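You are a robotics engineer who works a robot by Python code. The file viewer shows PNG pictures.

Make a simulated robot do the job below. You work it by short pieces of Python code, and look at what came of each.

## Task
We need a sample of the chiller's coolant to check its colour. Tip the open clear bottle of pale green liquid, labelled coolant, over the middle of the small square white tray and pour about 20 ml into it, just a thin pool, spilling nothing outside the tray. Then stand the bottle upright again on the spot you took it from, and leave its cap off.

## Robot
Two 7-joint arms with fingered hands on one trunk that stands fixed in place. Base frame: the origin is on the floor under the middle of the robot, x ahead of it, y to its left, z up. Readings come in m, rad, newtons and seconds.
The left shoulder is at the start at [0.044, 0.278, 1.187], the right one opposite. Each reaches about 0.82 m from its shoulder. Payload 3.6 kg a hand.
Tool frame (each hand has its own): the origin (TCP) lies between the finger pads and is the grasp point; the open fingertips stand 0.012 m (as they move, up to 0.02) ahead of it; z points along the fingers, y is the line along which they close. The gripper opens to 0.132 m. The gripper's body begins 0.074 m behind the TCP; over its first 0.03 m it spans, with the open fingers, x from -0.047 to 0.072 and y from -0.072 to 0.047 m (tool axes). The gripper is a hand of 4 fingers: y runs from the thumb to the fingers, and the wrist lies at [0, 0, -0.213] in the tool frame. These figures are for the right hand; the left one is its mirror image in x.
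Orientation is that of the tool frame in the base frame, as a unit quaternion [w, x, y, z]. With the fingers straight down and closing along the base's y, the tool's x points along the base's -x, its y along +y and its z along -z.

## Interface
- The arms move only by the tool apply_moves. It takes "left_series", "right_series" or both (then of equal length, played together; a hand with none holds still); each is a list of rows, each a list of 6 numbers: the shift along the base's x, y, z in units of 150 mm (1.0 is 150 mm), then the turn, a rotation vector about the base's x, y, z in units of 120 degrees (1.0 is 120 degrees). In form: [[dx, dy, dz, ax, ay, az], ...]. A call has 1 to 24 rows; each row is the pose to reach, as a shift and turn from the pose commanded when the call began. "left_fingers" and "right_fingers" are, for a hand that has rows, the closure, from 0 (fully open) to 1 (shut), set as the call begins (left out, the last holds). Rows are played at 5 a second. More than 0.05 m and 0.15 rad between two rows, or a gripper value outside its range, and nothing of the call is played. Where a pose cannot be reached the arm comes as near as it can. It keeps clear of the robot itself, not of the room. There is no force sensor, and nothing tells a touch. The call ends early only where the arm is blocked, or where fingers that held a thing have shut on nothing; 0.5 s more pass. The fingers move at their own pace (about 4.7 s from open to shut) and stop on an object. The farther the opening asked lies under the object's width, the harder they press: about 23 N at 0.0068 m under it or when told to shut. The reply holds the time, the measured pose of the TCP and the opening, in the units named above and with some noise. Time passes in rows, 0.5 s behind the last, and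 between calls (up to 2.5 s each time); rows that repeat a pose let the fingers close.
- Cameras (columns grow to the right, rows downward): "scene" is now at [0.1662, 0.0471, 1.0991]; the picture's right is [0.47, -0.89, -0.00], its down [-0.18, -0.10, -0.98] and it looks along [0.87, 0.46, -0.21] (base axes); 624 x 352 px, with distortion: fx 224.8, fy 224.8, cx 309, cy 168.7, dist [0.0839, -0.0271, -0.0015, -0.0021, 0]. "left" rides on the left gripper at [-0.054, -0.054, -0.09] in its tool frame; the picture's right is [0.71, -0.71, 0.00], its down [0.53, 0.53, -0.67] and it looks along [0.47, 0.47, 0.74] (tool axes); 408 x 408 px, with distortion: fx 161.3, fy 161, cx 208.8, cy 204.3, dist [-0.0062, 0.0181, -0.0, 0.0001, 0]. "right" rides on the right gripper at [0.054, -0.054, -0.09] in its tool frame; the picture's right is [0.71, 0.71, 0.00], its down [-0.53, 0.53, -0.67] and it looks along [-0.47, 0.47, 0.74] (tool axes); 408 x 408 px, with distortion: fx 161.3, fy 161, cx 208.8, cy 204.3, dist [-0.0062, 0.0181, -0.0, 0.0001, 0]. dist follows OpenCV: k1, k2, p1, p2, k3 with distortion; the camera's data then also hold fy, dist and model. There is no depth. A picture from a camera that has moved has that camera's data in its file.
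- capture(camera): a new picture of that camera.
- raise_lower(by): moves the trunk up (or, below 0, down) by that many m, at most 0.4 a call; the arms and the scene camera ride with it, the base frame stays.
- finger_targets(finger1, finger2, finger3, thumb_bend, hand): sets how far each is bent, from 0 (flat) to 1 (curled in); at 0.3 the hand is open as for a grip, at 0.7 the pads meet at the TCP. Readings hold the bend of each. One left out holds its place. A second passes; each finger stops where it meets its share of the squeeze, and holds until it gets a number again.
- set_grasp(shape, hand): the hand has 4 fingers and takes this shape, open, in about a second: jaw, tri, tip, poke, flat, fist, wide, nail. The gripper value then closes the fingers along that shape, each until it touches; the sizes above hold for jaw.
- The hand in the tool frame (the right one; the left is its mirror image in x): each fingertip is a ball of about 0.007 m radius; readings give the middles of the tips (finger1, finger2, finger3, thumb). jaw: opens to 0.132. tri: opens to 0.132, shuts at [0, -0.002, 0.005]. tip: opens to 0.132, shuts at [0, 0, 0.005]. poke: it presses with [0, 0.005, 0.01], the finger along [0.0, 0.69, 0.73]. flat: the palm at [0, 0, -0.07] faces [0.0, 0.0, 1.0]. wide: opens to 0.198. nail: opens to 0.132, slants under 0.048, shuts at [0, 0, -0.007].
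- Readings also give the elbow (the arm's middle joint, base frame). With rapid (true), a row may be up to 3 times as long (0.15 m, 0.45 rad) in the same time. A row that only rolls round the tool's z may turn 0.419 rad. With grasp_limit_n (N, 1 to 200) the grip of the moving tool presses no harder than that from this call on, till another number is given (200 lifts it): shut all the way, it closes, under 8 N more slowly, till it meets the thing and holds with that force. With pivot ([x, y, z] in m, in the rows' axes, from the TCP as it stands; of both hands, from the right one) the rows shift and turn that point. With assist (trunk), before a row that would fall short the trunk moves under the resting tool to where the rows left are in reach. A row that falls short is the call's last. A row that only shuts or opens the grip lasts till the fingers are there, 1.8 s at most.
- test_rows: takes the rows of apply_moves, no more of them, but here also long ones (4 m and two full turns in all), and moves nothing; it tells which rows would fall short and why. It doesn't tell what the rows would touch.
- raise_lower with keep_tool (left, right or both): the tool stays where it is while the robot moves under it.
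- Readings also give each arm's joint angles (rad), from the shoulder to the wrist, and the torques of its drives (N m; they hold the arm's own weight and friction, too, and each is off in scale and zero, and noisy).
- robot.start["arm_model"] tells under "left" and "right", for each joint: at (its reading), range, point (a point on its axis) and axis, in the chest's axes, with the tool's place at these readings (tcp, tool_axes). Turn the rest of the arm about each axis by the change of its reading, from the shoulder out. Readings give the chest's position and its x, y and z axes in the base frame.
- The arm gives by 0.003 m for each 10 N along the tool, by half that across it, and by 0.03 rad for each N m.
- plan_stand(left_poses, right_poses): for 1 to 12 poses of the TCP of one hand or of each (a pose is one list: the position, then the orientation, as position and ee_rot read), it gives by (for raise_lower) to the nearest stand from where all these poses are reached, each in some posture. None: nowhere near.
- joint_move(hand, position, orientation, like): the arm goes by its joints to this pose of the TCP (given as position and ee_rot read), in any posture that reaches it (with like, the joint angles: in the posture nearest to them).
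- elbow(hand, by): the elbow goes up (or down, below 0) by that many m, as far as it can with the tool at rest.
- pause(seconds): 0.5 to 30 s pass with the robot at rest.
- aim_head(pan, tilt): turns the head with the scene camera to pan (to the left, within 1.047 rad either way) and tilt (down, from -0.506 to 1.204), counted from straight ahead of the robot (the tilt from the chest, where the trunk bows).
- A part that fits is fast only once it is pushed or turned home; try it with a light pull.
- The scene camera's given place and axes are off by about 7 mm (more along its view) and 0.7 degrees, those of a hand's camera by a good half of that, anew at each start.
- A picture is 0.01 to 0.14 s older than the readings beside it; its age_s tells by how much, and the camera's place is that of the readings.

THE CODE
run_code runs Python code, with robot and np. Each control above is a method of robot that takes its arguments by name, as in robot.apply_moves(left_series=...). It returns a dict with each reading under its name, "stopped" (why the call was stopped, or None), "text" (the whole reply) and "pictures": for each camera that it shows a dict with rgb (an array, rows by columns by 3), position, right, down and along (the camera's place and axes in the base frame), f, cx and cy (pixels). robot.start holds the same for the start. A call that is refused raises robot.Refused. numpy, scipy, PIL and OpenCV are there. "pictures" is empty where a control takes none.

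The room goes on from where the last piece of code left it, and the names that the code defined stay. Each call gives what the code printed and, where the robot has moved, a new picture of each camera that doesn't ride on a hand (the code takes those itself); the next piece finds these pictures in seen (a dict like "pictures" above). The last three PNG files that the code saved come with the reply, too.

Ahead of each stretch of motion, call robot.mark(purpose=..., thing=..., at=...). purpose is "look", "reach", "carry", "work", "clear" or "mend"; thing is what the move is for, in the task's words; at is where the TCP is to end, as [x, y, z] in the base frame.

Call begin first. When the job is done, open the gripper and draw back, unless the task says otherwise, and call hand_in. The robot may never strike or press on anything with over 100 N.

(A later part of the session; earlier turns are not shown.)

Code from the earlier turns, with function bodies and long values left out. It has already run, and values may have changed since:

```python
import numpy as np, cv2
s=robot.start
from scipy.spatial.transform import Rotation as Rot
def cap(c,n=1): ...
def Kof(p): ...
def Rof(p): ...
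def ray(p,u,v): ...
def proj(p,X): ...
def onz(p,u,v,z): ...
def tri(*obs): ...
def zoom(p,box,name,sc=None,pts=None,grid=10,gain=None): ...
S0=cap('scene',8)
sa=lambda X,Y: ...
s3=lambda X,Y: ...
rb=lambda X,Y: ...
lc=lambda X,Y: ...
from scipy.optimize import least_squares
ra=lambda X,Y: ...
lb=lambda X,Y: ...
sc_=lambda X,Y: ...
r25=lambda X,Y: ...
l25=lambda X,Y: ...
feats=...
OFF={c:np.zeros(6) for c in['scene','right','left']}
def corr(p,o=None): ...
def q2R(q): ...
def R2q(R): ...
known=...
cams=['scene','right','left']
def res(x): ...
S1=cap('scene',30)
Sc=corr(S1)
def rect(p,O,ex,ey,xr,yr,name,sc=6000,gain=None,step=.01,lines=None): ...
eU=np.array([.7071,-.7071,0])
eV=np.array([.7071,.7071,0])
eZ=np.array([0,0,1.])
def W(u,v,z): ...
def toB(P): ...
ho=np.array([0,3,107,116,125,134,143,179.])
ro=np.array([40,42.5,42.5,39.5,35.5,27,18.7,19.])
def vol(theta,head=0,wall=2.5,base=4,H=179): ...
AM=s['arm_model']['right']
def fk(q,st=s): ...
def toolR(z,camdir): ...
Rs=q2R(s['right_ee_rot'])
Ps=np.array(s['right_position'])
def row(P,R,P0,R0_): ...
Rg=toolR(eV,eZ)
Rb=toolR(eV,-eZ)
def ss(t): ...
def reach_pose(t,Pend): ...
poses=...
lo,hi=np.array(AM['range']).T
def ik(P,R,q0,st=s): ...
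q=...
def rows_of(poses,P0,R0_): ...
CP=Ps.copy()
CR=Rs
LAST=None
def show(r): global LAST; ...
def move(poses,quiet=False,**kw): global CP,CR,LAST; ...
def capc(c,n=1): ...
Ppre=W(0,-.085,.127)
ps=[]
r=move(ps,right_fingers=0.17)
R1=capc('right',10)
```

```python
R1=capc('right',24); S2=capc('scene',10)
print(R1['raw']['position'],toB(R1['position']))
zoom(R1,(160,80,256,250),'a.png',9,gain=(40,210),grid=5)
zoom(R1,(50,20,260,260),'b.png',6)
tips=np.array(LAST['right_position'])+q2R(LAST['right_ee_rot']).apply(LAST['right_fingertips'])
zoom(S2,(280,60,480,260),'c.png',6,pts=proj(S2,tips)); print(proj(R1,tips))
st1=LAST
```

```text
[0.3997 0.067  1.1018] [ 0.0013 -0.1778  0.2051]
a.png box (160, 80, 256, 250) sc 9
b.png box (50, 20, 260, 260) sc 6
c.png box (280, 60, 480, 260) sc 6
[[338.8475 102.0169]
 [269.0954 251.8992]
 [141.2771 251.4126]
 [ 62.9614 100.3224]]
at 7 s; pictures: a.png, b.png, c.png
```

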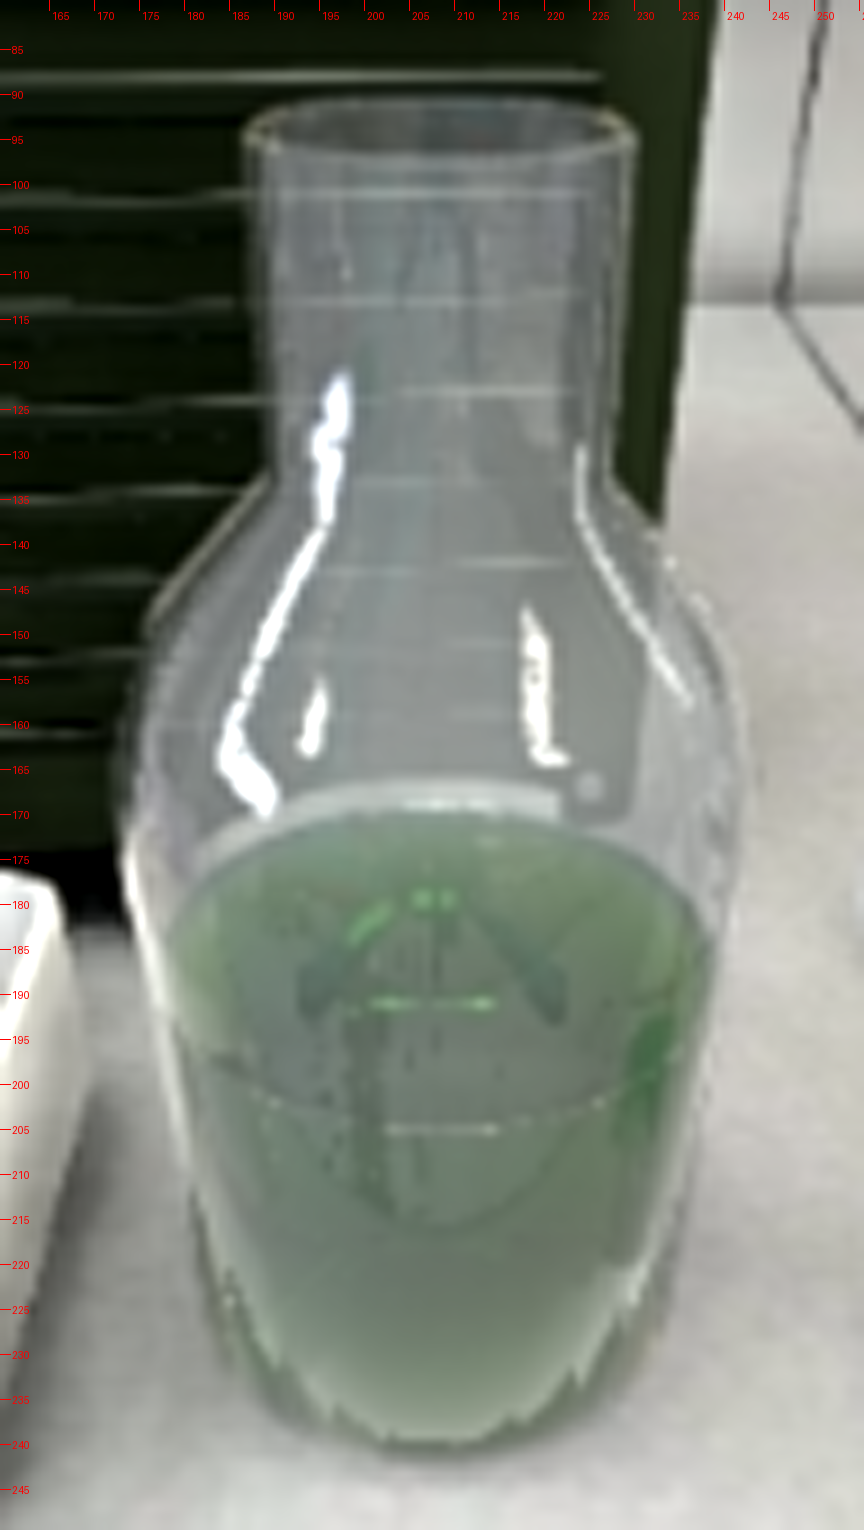

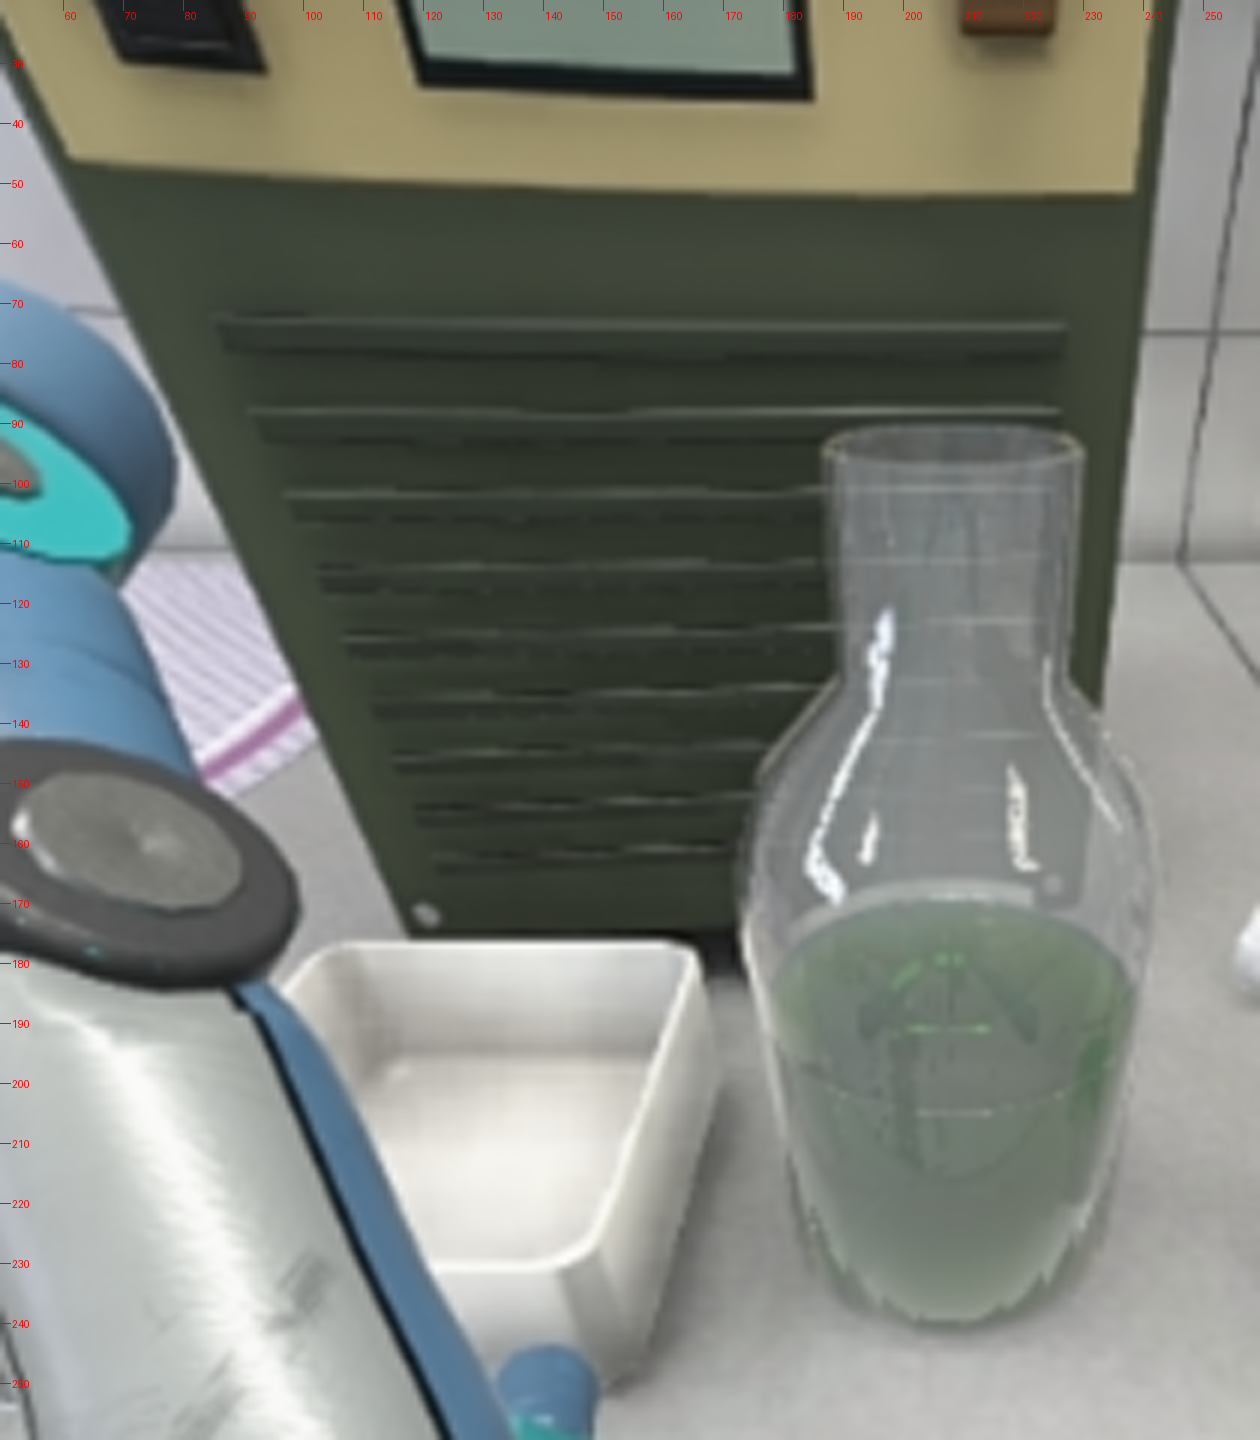

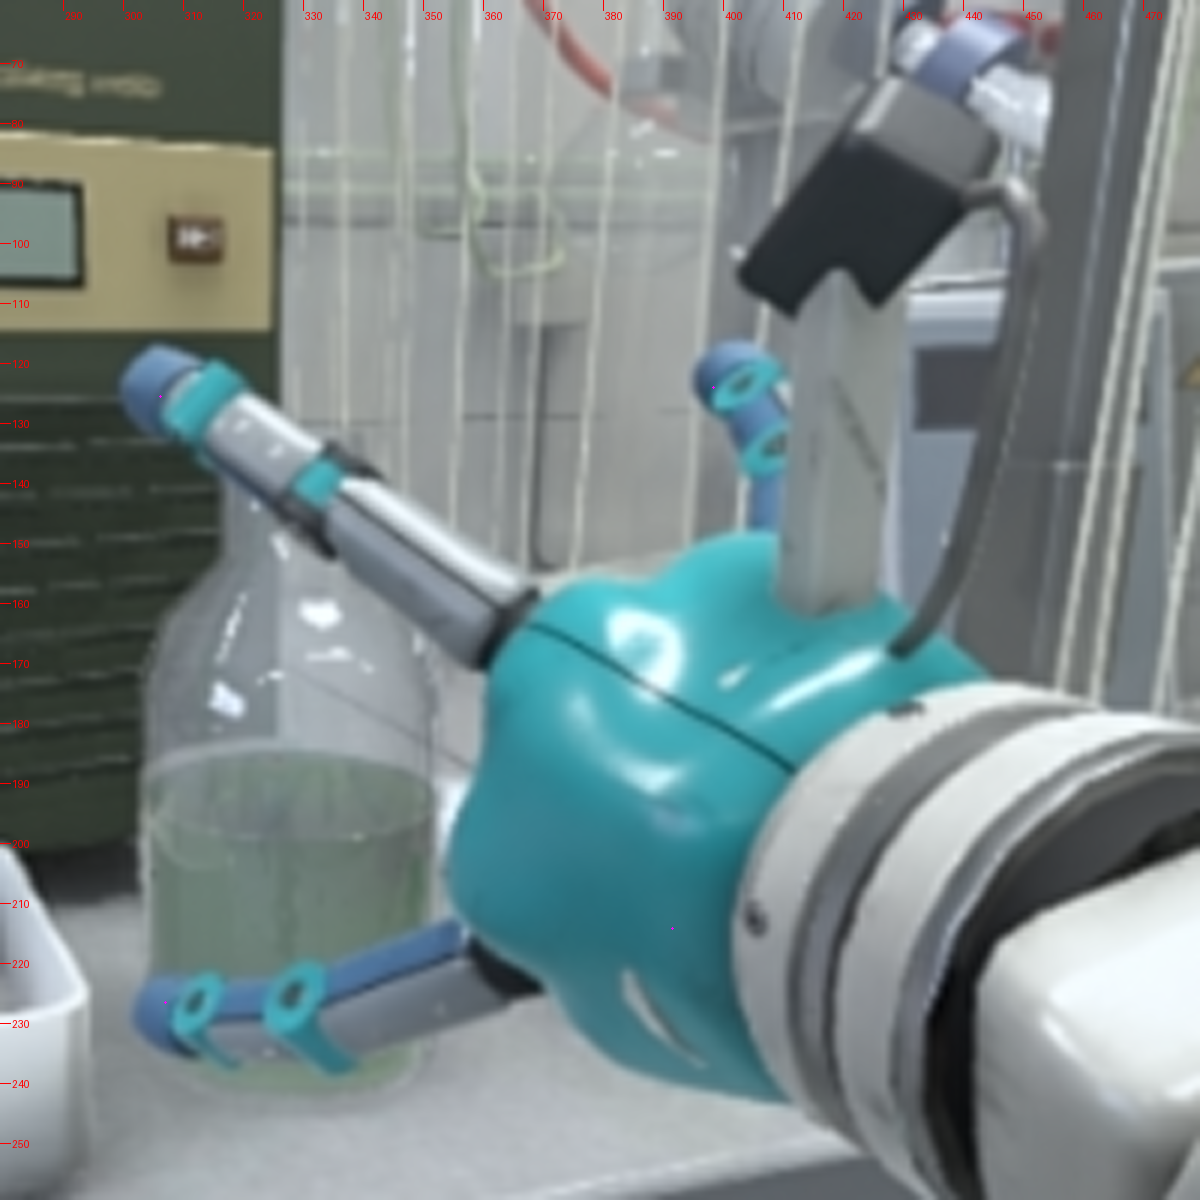

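```python
R1r=R1['raw']
a1=lambda X,Y:(R1r,160+X/9-.5,80+Y/9-.5)
b1=lambda X,Y:(R1r,50+X/6-.5,20+Y/6-.5)
f1=lambda X,Y:(R1r,X/3-.5,Y/3-.5)
feats['mouth']=[(S0,327.8,130.6),rb(762,780),a1(440,134)]
feats['panR'].append(b1(1134,193)); feats['panL'].append(b1(66,158)); feats['lcd'].append(b1(815,101)); feats['scrL'].append(b1(426,914))
feats['trayBR'].append(b1(690,949)); feats['trayFR'].append(b1(580,1258)); feats['trayBL'].append(b1(324,950))
feats['joint'].append(f1(1085,836)); feats['scrR']=[rb(588,665),a1(590,786)]
X0=np.array([tri(*feats[n])[0] for n in feats]); names=list(feats)
known+= [((R1r,141.0,251.4),tips[2],1.0),((R1r,271.0,251.9),tips[1],1.0)]
sol=least_squares(res,np.r_[np.zeros(18),.9,.945,X0.ravel()],loss='soft_l1',x_scale=.01)
print(sol.cost,sol.x[:18].reshape(3,6),sol.x[18:20])
for i,c in enumerate(cams): OFF[c]=sol.x[6*i:6*i+6]
FP=dict(zip(names,sol.x[20:].reshape(-1,3)))
for n,P in FP.items(): print(n,P,toB(P),[np.round(proj(corr(p),P)[0]-[u,v],1) for p,u,v in feats[n]])
for (p,u,v),P,sg in known: print(proj(corr(p),P)[0]-[u,v])
R1=corr(R1r); Sc=corr(S1)
def circ(C,r,ax=eZ,n=72):
    a=np.linspace(0,2*np.pi,n,endpoint=False); e1=np.cross(ax,eV); e1/=np.linalg.norm(e1); e2=np.cross(ax,e1)
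    return np.array(C)+r*(np.cos(a)[:,None]*e1+np.sin(a)[:,None]*e2)
M=FP['mouth']; zb=sol.x[18]
Bb=np.array([M[0],M[1],zb]); print('H',M[2]-zb)
P=np.vstack([circ(Bb+eZ*h/1000,r/1000) for h,r in zip(ho,ro)]+[circ(Bb+eZ*.076,.04)])
zoom(R1,(160,80,256,250),'a.png',9,gain=(40,210),grid=5,pts=proj(R1,P))
zoom(Sc,(292,122,366,252),'b.png',11,gain=(30,210),grid=5,pts=proj(Sc,P))
```

```text
10.083318138092972 [[ 0.0078  0.0017  0.0154 -0.002  -0.0006  0.0077]
 [ 0.001   0.001  -0.0006 -0.0053  0.0047 -0.0035]
 [ 0.0015  0.0014  0.0048  0.002   0.002  -0.002 ]] [0.8997 0.9481]
cap [0.578  0.0828 0.9231] [ 0.1137 -0.0378  0.0251] [array([-0.1, -0. ]), array([-0.1, -0.1])]
mouth [0.5258 0.1917 1.0768] [-0.0003  0.0023  0.1788] [array([0.4, 0.8]), array([0.3, 0.3]), array([-0. , -0.1])]
joint [ 0.5948 -0.0058  0.8992] [ 0.1882 -0.0886  0.0012] [array([-0.1, -0.4]), array([-0.2, -0.3]), array([-0.1,  0.1])]
spoon [0.2819 0.3947 0.9032] [-0.3163 -0.0267  0.0052] [array([0.1, 0.1]), array([-0. ,  0.3])]
spend [0.3498 0.2822 0.902 ] [-0.1887 -0.0582  0.004 ] [array([-0.3,  0.1]), array([-0.1, -0.4])]
spmid [0.3331 0.3086 0.9011] [-0.2192 -0.0513  0.0031] [array([-0., -0.]), array([-0. , -0.1])]
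adapt [0.688  0.0953 0.9199] [0.1826 0.0487 0.0219] [array([0., 0.]), array([0., 0.])]
trayFR [0.4347 0.2061 0.948 ] [-0.0749 -0.0519  0.05  ] [array([ 0. , -0.3]), array([ 0.7, -0.4]), array([ 0.2, -0.1])]
trayBR [0.514  0.2845 0.9482] [-0.0743  0.0595  0.0502] [array([-0.8, -0.2]), array([ 0.1, -0. ]), array([0.7, 0.5])]
trayFL [0.3618 0.2801 0.9479] [-0.1788 -0.0511  0.0499] [array([ 0.1, -0.3]), array([0.2, 0.2])]
trayBL [0.4397 0.3587 0.9482] [-0.1793  0.0594  0.0502] [array([-0.3,  0. ]), array([ 0., -0.]), array([0.4, 0.2])]
panR [0.6385 0.2475 1.1067] [0.0399 0.1214 0.2087] [array([0., 0.]), array([0.3, 0.1]), array([0.1, 0.1])]
panL [0.4694 0.3831 1.1066] [-0.1755  0.0977  0.2086] [array([ 0.3, -0.4]), array([0. , 0.1]), array([ 0.1, -0. ])]
lcd [0.5842 0.291  1.1196] [-0.0292  0.1138  0.2216] [array([0.2, 0.2]), array([-0.2,  0.2]), array([-0.2, -0. ])]
scrL [0.4732 0.3802 0.9371] [-0.1708  0.0984  0.0391] [array([-0. ,  0.1]), array([-0., -0.]), array([-0.1,  0.1])]
clothc [0.2719 0.4022 0.9005] [-0.3287 -0.0284  0.0025] [array([-0.1, -0.1]), array([-0. , -0.3])]
stripe [0.2482 0.4219 0.9003] [-0.3594 -0.0313  0.0023] [array([ 0.1, -0. ]), array([0.2, 0.2])]
stripe2 [0.4511 1.1982 0.9008] [-0.7648  0.6611  0.0028] [array([-0.2,  0.1]), array([-0.5, -0.5]), array([-0.1,  0.2])]
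estop [ 0.1744 -0.0536  0.2372] [-0.0753 -0.4197 -0.6608] [array([-0.3,  0.1]), array([0.3, 0.3])]
hook [0.1801 0.1048 0.2373] [-0.1833 -0.3037 -0.6607] [array([ 0.3, -0.1]), array([-0.3, -0.3])]
lj [0.3937 0.352  1.2   ] [-0.207   0.0223  0.302 ] [array([-0., -0.]), array([-0.1, -0. ])]
lj2 [0.3843 0.351  1.2267] [-0.213   0.0149  0.3287] [array([0., 0.]), array([0., 0.])]
scrR [0.6347 0.2517 0.9358] [0.0344 0.1217 0.0378] [array([-0., -0.]), array([-0., -0.])]
[-1.4523  1.5209]
[0.4956 0.5775]
[-1.07    0.9529]
[ 1.6458 -0.4921]
[ 3.96   -3.7029]
[-0.3979 -0.1677]
[ 0.0192 -0.2015]
[-0.4636 -0.2138]
H 0.1771156705195137
a.png box (160, 80, 256, 250) sc 9
b.png box (292, 122, 366, 252) sc 11
at 7 s; pictures: a.png, b.png
```

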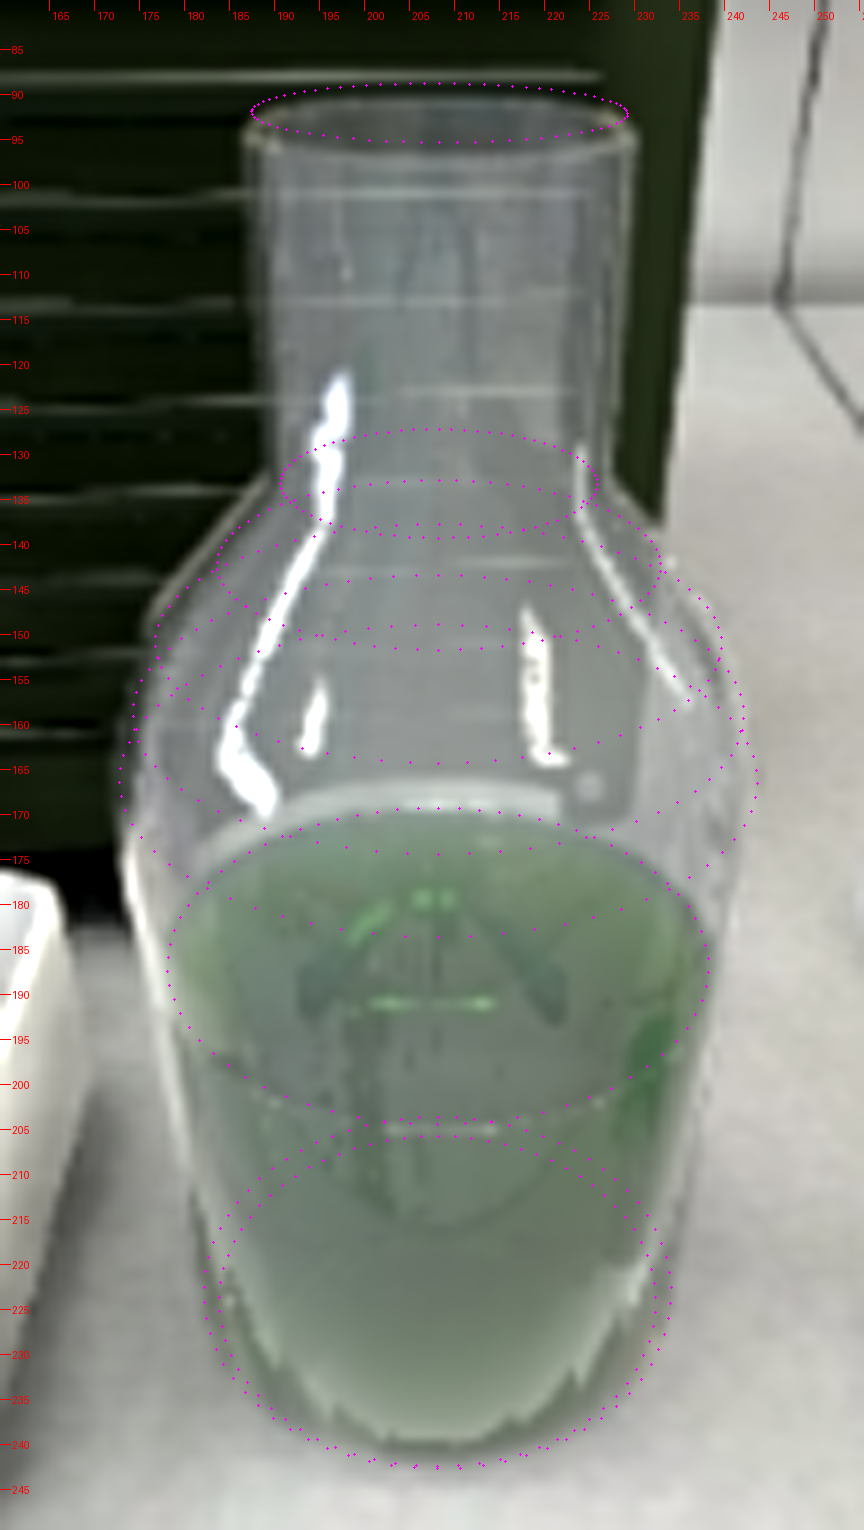

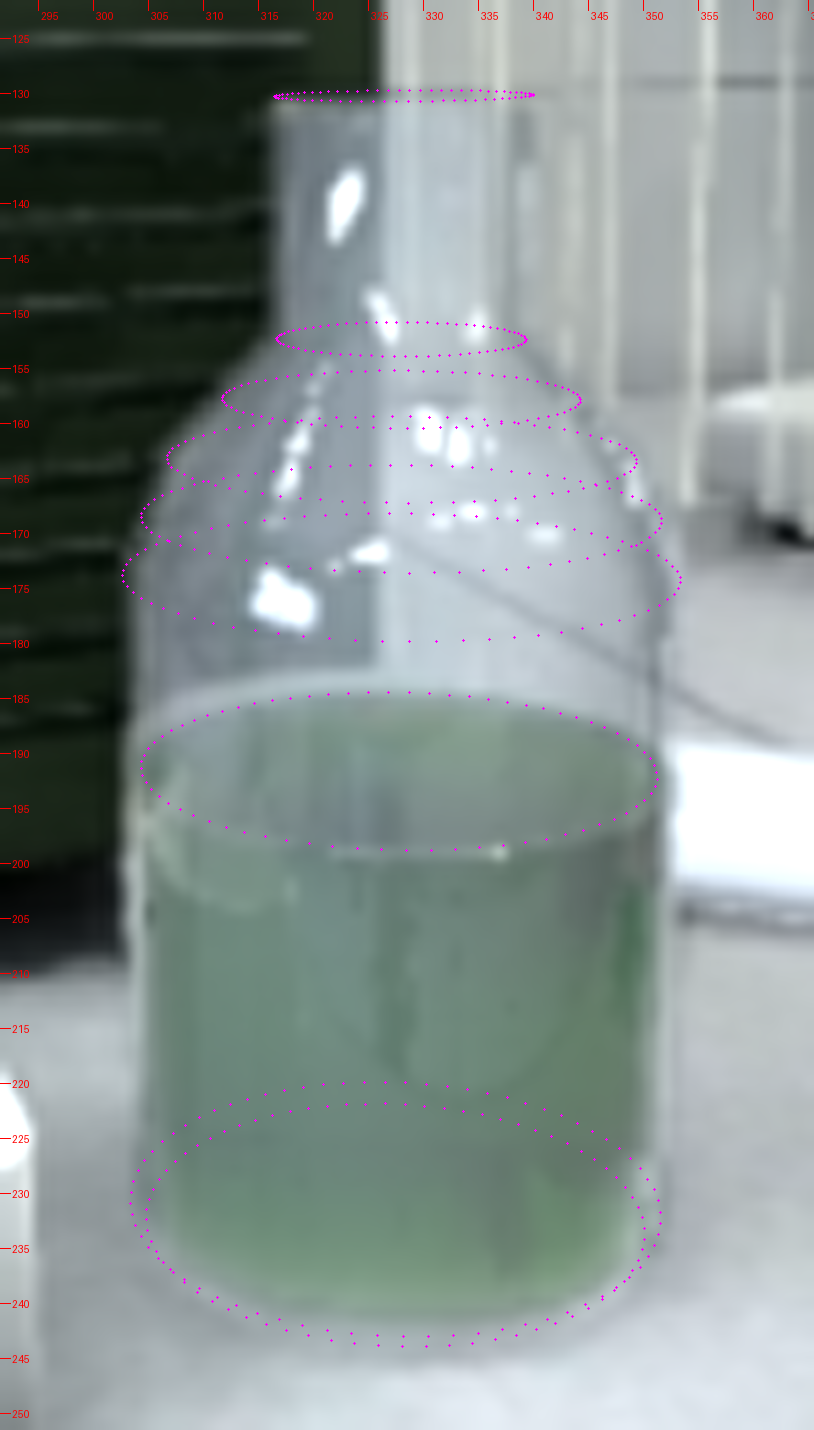

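```python
B=np.array([.5258,.1917]); ZB=.8997; B3=np.array([*B,ZB])
ho=np.array([0,3,107,125,143,177.]); ro=np.array([39.5,42,42,36,19.7,19.7])
Pg=W(.001,-.002,.125)
robot.mark(purpose='reach',thing='bottle of coolant',at=[float(x) for x in Pg])
P0=CP.copy()
r=move([(P0+(Pg-P0)*ss(t),Rg) for t in np.linspace(0,1,9)[1:]])
R2=capc('right',16); 
P=np.vstack([circ(B3+eZ*.177,.0197),circ(B3+eZ*.0755,.04),circ(B3+eZ*.003,.042)])
zoom(R2,(0,0,408,408),'a.png',3,grid=20,pts=proj(R2,P))
```

```text
t 9.1 stopped None pos(UVZ) [-0.0011 -0.0042  0.1261] cmd [ 0.001 -0.002  0.125] rot err deg [ 0.0087  0.081  -0.081 ] w 0.1643
 bend [0.14, 0.14, 0.14, 0.08] tips [[0.0884, -0.0002, -0.0053], [-0.0003, 0.0889, -0.0054], [-0.0893, 0.0001, -0.0055], [-0.0002, -0.089, -0.0051]]
 q [0.702, -0.138, -0.74, 1.461, -0.229, -0.476, 2.941] tau [10.47, -4.13, 1.89, 4.06, -0.27, 0.71, 0.01] chest [0.0053, 0.0011, 1.1715]
a.png box (0, 0, 408, 408) sc 3
at 9 s; pictures: scene, a.png
```

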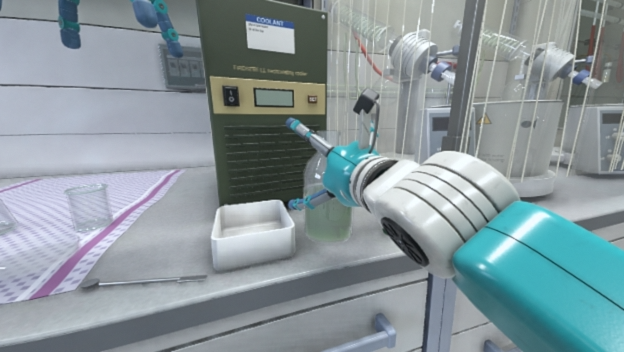

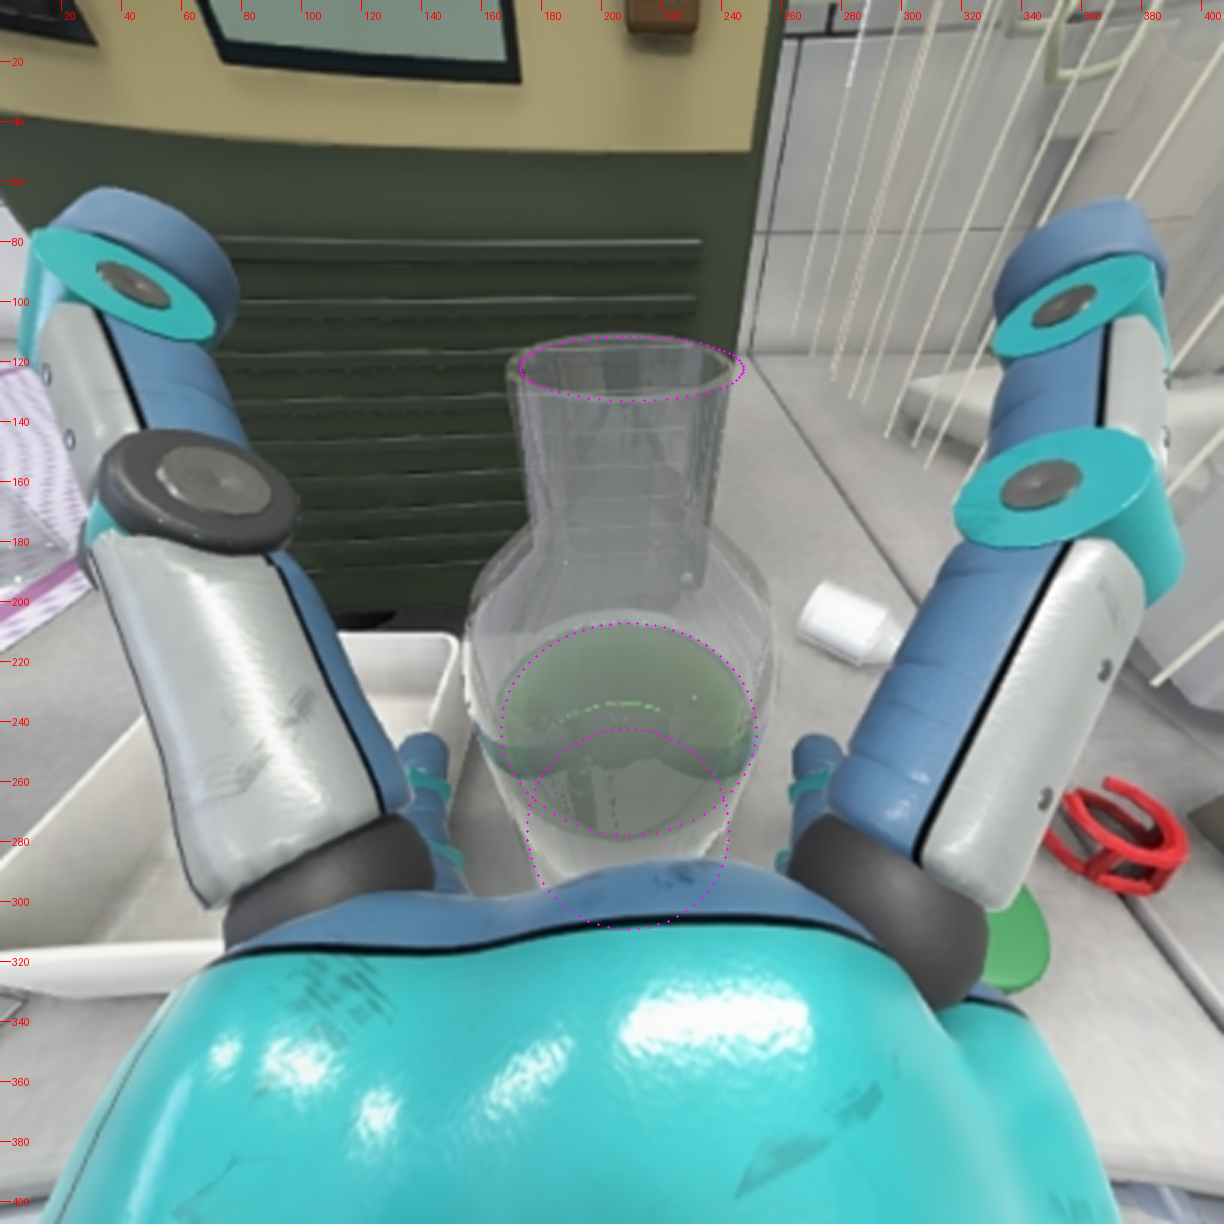

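```python
Pg=W(.001,.001,.125)
r=move([(Pg,Rg)]*18,right_fingers=1.0)
R3=capc('right',16); zoom(R3,(0,0,408,408),'a.png',3,grid=20)
S3=capc('scene',10); zoom(S3,(270,80,430,260),'b.png',6)
```

```text
t 13.1 stopped None pos(UVZ) [ 0.0002 -0.0008  0.1268] cmd [0.001 0.001 0.125] rot err deg [ 0.147   0.1384 -0.0237] w 0.1028
 bend [0.53, 0.33, 0.33, 0.37] tips [[0.0346, 0.0002, 0.0058], [0.0005, 0.0673, 0.0049], [-0.0682, 0.0008, 0.0054], [0.0, -0.0611, 0.0061]]
 q [0.73, -0.12, -0.761, 1.447, -0.255, -0.476, 3.007] tau [10.69, -3.84, 1.62, 4.01, -0.14, 0.55, 0.02] chest [0.0053, 0.0011, 1.1717]
a.png box (0, 0, 408, 408) sc 3
b.png box (270, 80, 430, 260) sc 6
at 13 s; pictures: scene, a.png, b.png
```

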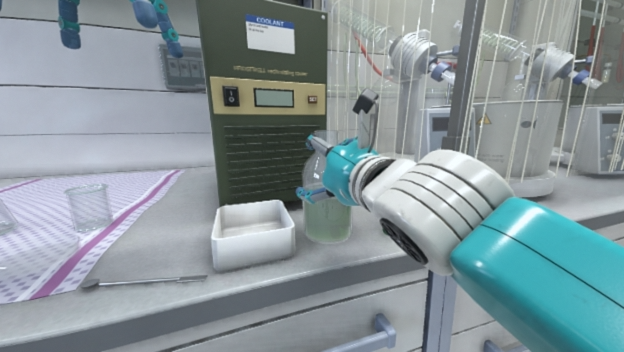

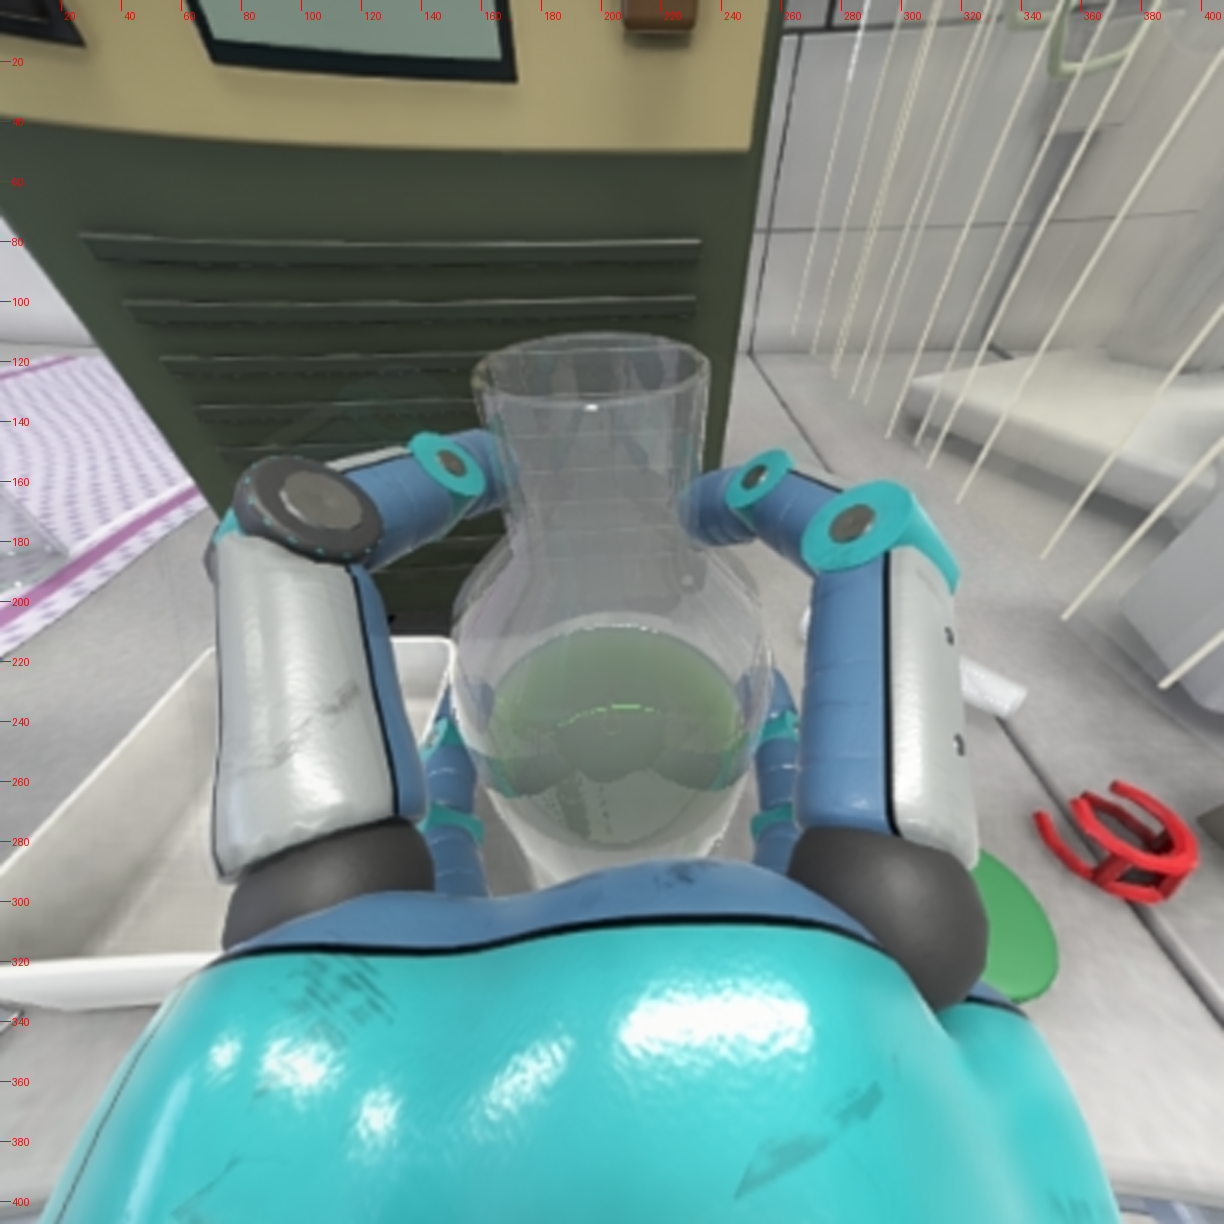

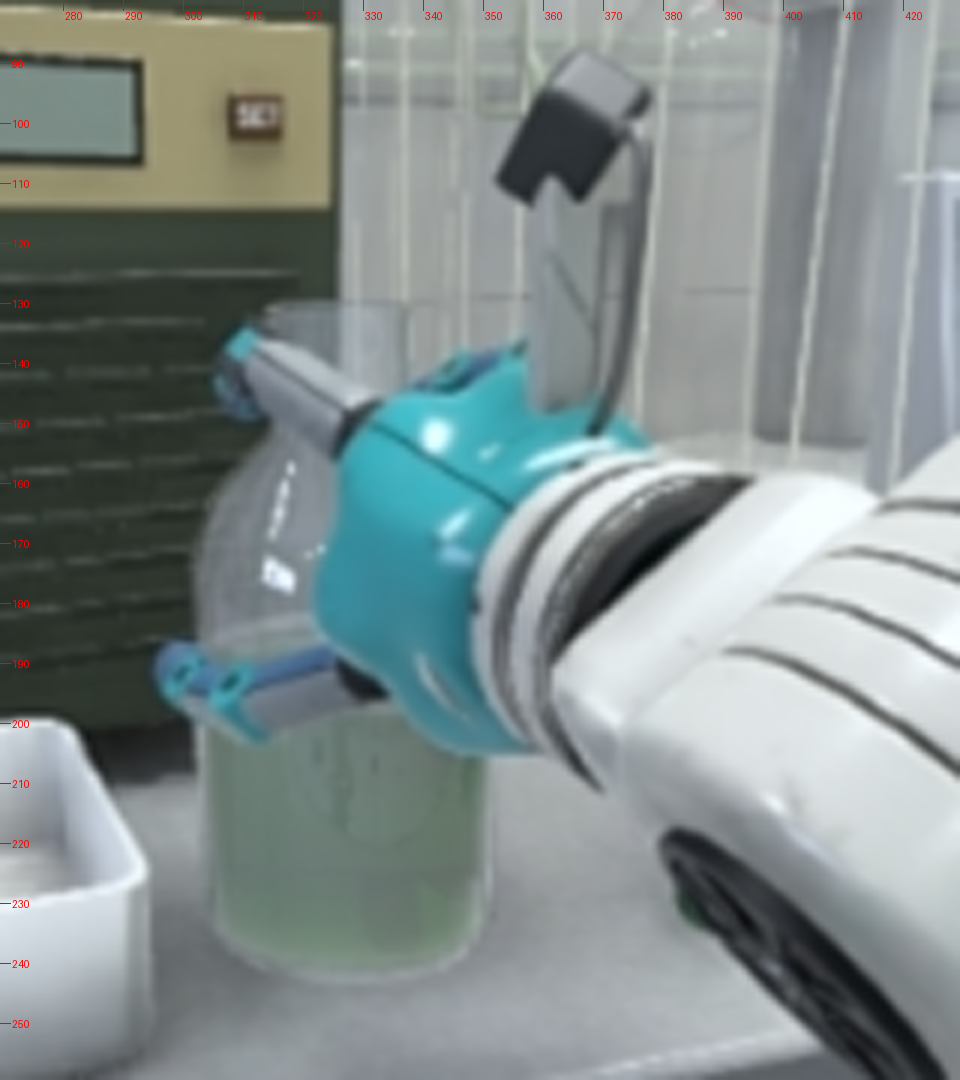

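```python
print(robot.capture(camera='right')['text'])
r=robot.pause(seconds=0.5); show(r)
R4=capc('right',16); 
tips=np.array(LAST['right_position'])+q2R(LAST['right_ee_rot']).apply(LAST['right_fingertips'])
zoom(R4,(100,90,310,300),'a.png',6,grid=10,pts=proj(R4,tips))
print(r['text'])
```

```text
taken
t 13.9 stopped None pos(UVZ) [-0.     -0.001   0.1268] cmd [0.001 0.001 0.125] rot err deg [-0.1297  0.5295  0.0434] w 0.0799
 bend [0.58, 0.37, 0.34, 0.5] tips [[0.027, -0.0002, 0.004], [0.0001, 0.0607, 0.0069], [-0.0663, -0.0005, 0.006], [-0.0006, -0.0397, 0.0049]]
 q [0.731, -0.119, -0.763, 1.449, -0.246, -0.483, 3.009] tau [10.63, -4.02, 1.62, 3.7, -0.4, 0.63, -0.09] chest [0.0052, 0.001, 1.1717]
a.png box (100, 90, 310, 300) sc 6
clock: 13.9
left_position: [0.3244, 0.3569, 1.184]
left_ee_rot: [-0.001, -0.001, 1.0, 0.001]
left_gripper_width: 0.132
left_shape: jaw
left_bend: [0.3, 0.3, 0.3, 0.3]
left_fingertips: [[-0.0735, 0.0002, 0.0049], [0.0002, 0.0733, 0.0055], [0.0727, 0.0002, 0.0046], [0.0002, -0.0735, 0.0052]]
left_joint angles: [1.314, 1.538, -0.574, 2.054, -1.059, 2.012, -0.572]
left_joint torques: [7.77, 5.48, 4.14, -2.54, 0.0, 0.05, 0.01]
left_elbow: [0.1639, 0.5544, 1.2649]
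right_position: [0.5251, 0.191, 1.0265]
right_ee_rot: [-0.502, 0.708, -0.003, 0.497]
right_gripper_width: 0.0799
right_shape: wide
right_bend: [0.58, 0.37, 0.34, 0.5]
right_fingertips: [[0.027, -0.0002, 0.004], [0.0001, 0.0607, 0.0069], [-0.0663, -0.0005, 0.006], [-0.0006, -0.0397, 0.0049]]
right_joint angles: [0.731, -0.119, -0.763, 1.449, -0.246, -0.483, 3.009]
right_joint torques: [10.63, -4.02, 1.62, 3.7, -0.4, 0.63, -0.09]
right_elbow: [0.2333, -0.198, 0.9434]
trunk travel left (down, up): [-0.449, 0.227]
chest position: [0.0052, 0.001, 1.1717]
chest axes: [[0.9998, -0.0001, -0.022], [0.0001, 1.0, 0.0001], [0.022, -0.0001, 0.9998]]
head pan, tilt: [0.483, 0.208]
at 14 s; pictures: scene, a.png
```

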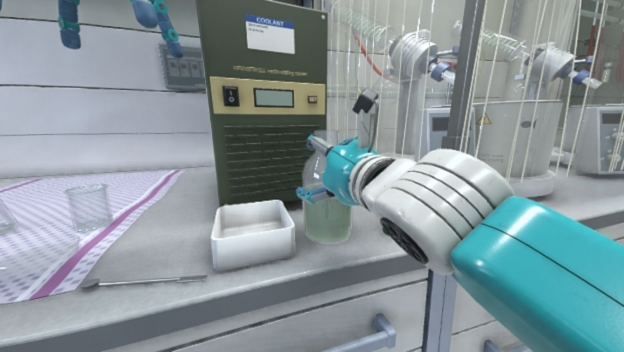

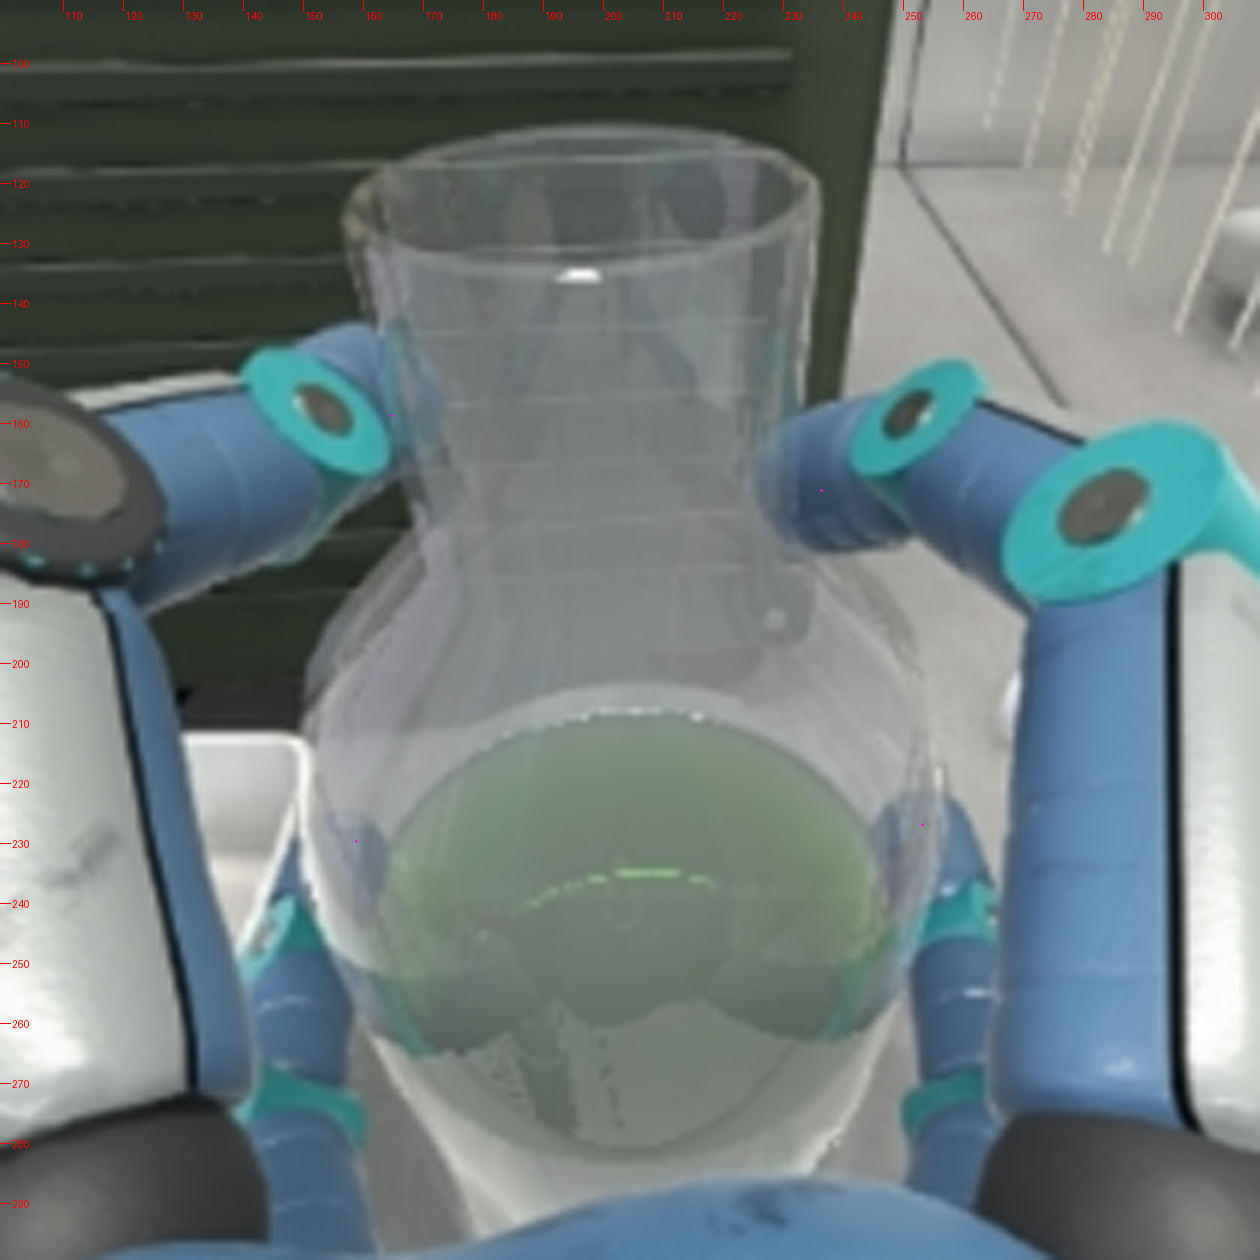

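```python
L1=capc('left',24)
def tiltpose(a):
    t=np.clip(a/76,0,1)
    u=.001-.067*(.65*t+.35*t*t); z=.150-.049*(.15*t+.85*t*t)
    P=W(u,.001+.002*t,z); R=Rot.from_rotvec(-eV*np.radians(a))*Rg
    if a>76:
        lipv=.051*eZ-.022*eU
        P=P+Rot.from_rotvec(-eV*np.radians(76)).apply(lipv)-Rot.from_rotvec(-eV*np.radians(a)).apply(lipv)
    return P,R
hh=np.linspace(0,177,178); rr=np.interp(hh,ho,ro)
side=np.outer(-(rr+1+hh*3.5/177)/1000,eU)+np.outer(hh/1000-.126,eZ)
for a in (0,10,20,30,40,50,60,70,76,80,83):
    P,R=tiltpose(a); Q=toB(P+(R*Rg.inv()).apply(side))
    d=np.hypot(np.maximum(Q[:,0]+.069,0),np.maximum(Q[:,2]-.049,0))
    print(a,toB(P),'tray %.3f bench %.3f'%(d.min(),Q[:,2].min()),'lip',Q[-1])
print(robot.test_rows(right_series=rows_of([tiltpose(a) for a in (0,20,40,60,76,82,60,40,20,0)]+[(Pg,Rg)],CP,CR))['text'])
robot.mark(purpose='carry',thing='bottle of coolant',at=[float(x) for x in tiltpose(70)[0]])
P0=CP.copy(); P1=tiltpose(0)[0]
r=move([(P0+(P1-P0)*ss(t),Rg) for t in np.linspace(0,1,6)[1:]])
R5=capc('right',16); zoom(R5,(100,90,310,300),'a.png',6,grid=10)
S5=capc('scene',10); zoom(S5,(270,80,430,260),'b.png',6)
```

```text
0 [0.001 0.001 0.15 ] tray 0.027 bench 0.024 lip [-0.0232  0.001   0.201 ]
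10 [-0.0051  0.0013  0.1483] tray 0.036 bench 0.017 lip [-0.0378  0.0013  0.1943]
20 [-0.0121  0.0015  0.1452] tray 0.042 bench 0.013 lip [-0.0523  0.0015  0.1848]
30 [-0.0198  0.0018  0.1406] tray 0.044 bench 0.011 lip [-0.0663  0.0018  0.1727]
40 [-0.0284  0.0021  0.1346] tray 0.041 bench 0.012 lip [-0.0797  0.0021  0.1581]
50 [-0.0378  0.0023  0.1271] tray 0.035 bench 0.015 lip [-0.0924  0.0023  0.1414]
60 [-0.048   0.0026  0.1182] tray 0.025 bench 0.019 lip [-0.1043  0.0026  0.1228]
70 [-0.059   0.0028  0.1079] tray 0.015 bench 0.025 lip [-0.1152  0.0028  0.1026]
76 [-0.066  0.003  0.101] tray 0.009 bench 0.029 lip [-0.1213  0.003   0.0899]
80 [-0.0668  0.003   0.1048] tray 0.013 bench 0.041 lip [-0.1212  0.003   0.0898]
83 [-0.0675  0.003   0.1076] tray 0.017 bench 0.050 lip [-0.1211  0.003   0.0898]
every row is in reach
right fingertips at the last pose, as now bent (base frame): [[0.542, 0.181, 1.045], [0.561, 0.166, 0.983], [0.496, 0.229, 0.979], [0.51, 0.215, 1.054]]
t 15.4 stopped None pos(UVZ) [0.0016 0.0013 0.1506] cmd [0.001 0.001 0.15 ] rot err deg [-0.0487  0.0237 -0.1384] w 0.0795
 bend [0.58, 0.37, 0.34, 0.5] tips [[0.0273, 0.0004, 0.004], [0.0001, 0.0607, 0.0069], [-0.0663, -0.0005, 0.006], [-0.0006, -0.0397, 0.0049]]
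 q [0.763, -0.129, -0.735, 1.484, -0.188, -0.538, 2.946] tau [14.74, -4.93, 3.14, 7.23, -0.6, 1.93, 0.06] chest [0.0063, 0.0005, 1.171]
a.png box (100, 90, 310, 300) sc 6
b.png box (270, 80, 430, 260) sc 6
at 15 s; pictures: scene, a.png, b.png
```

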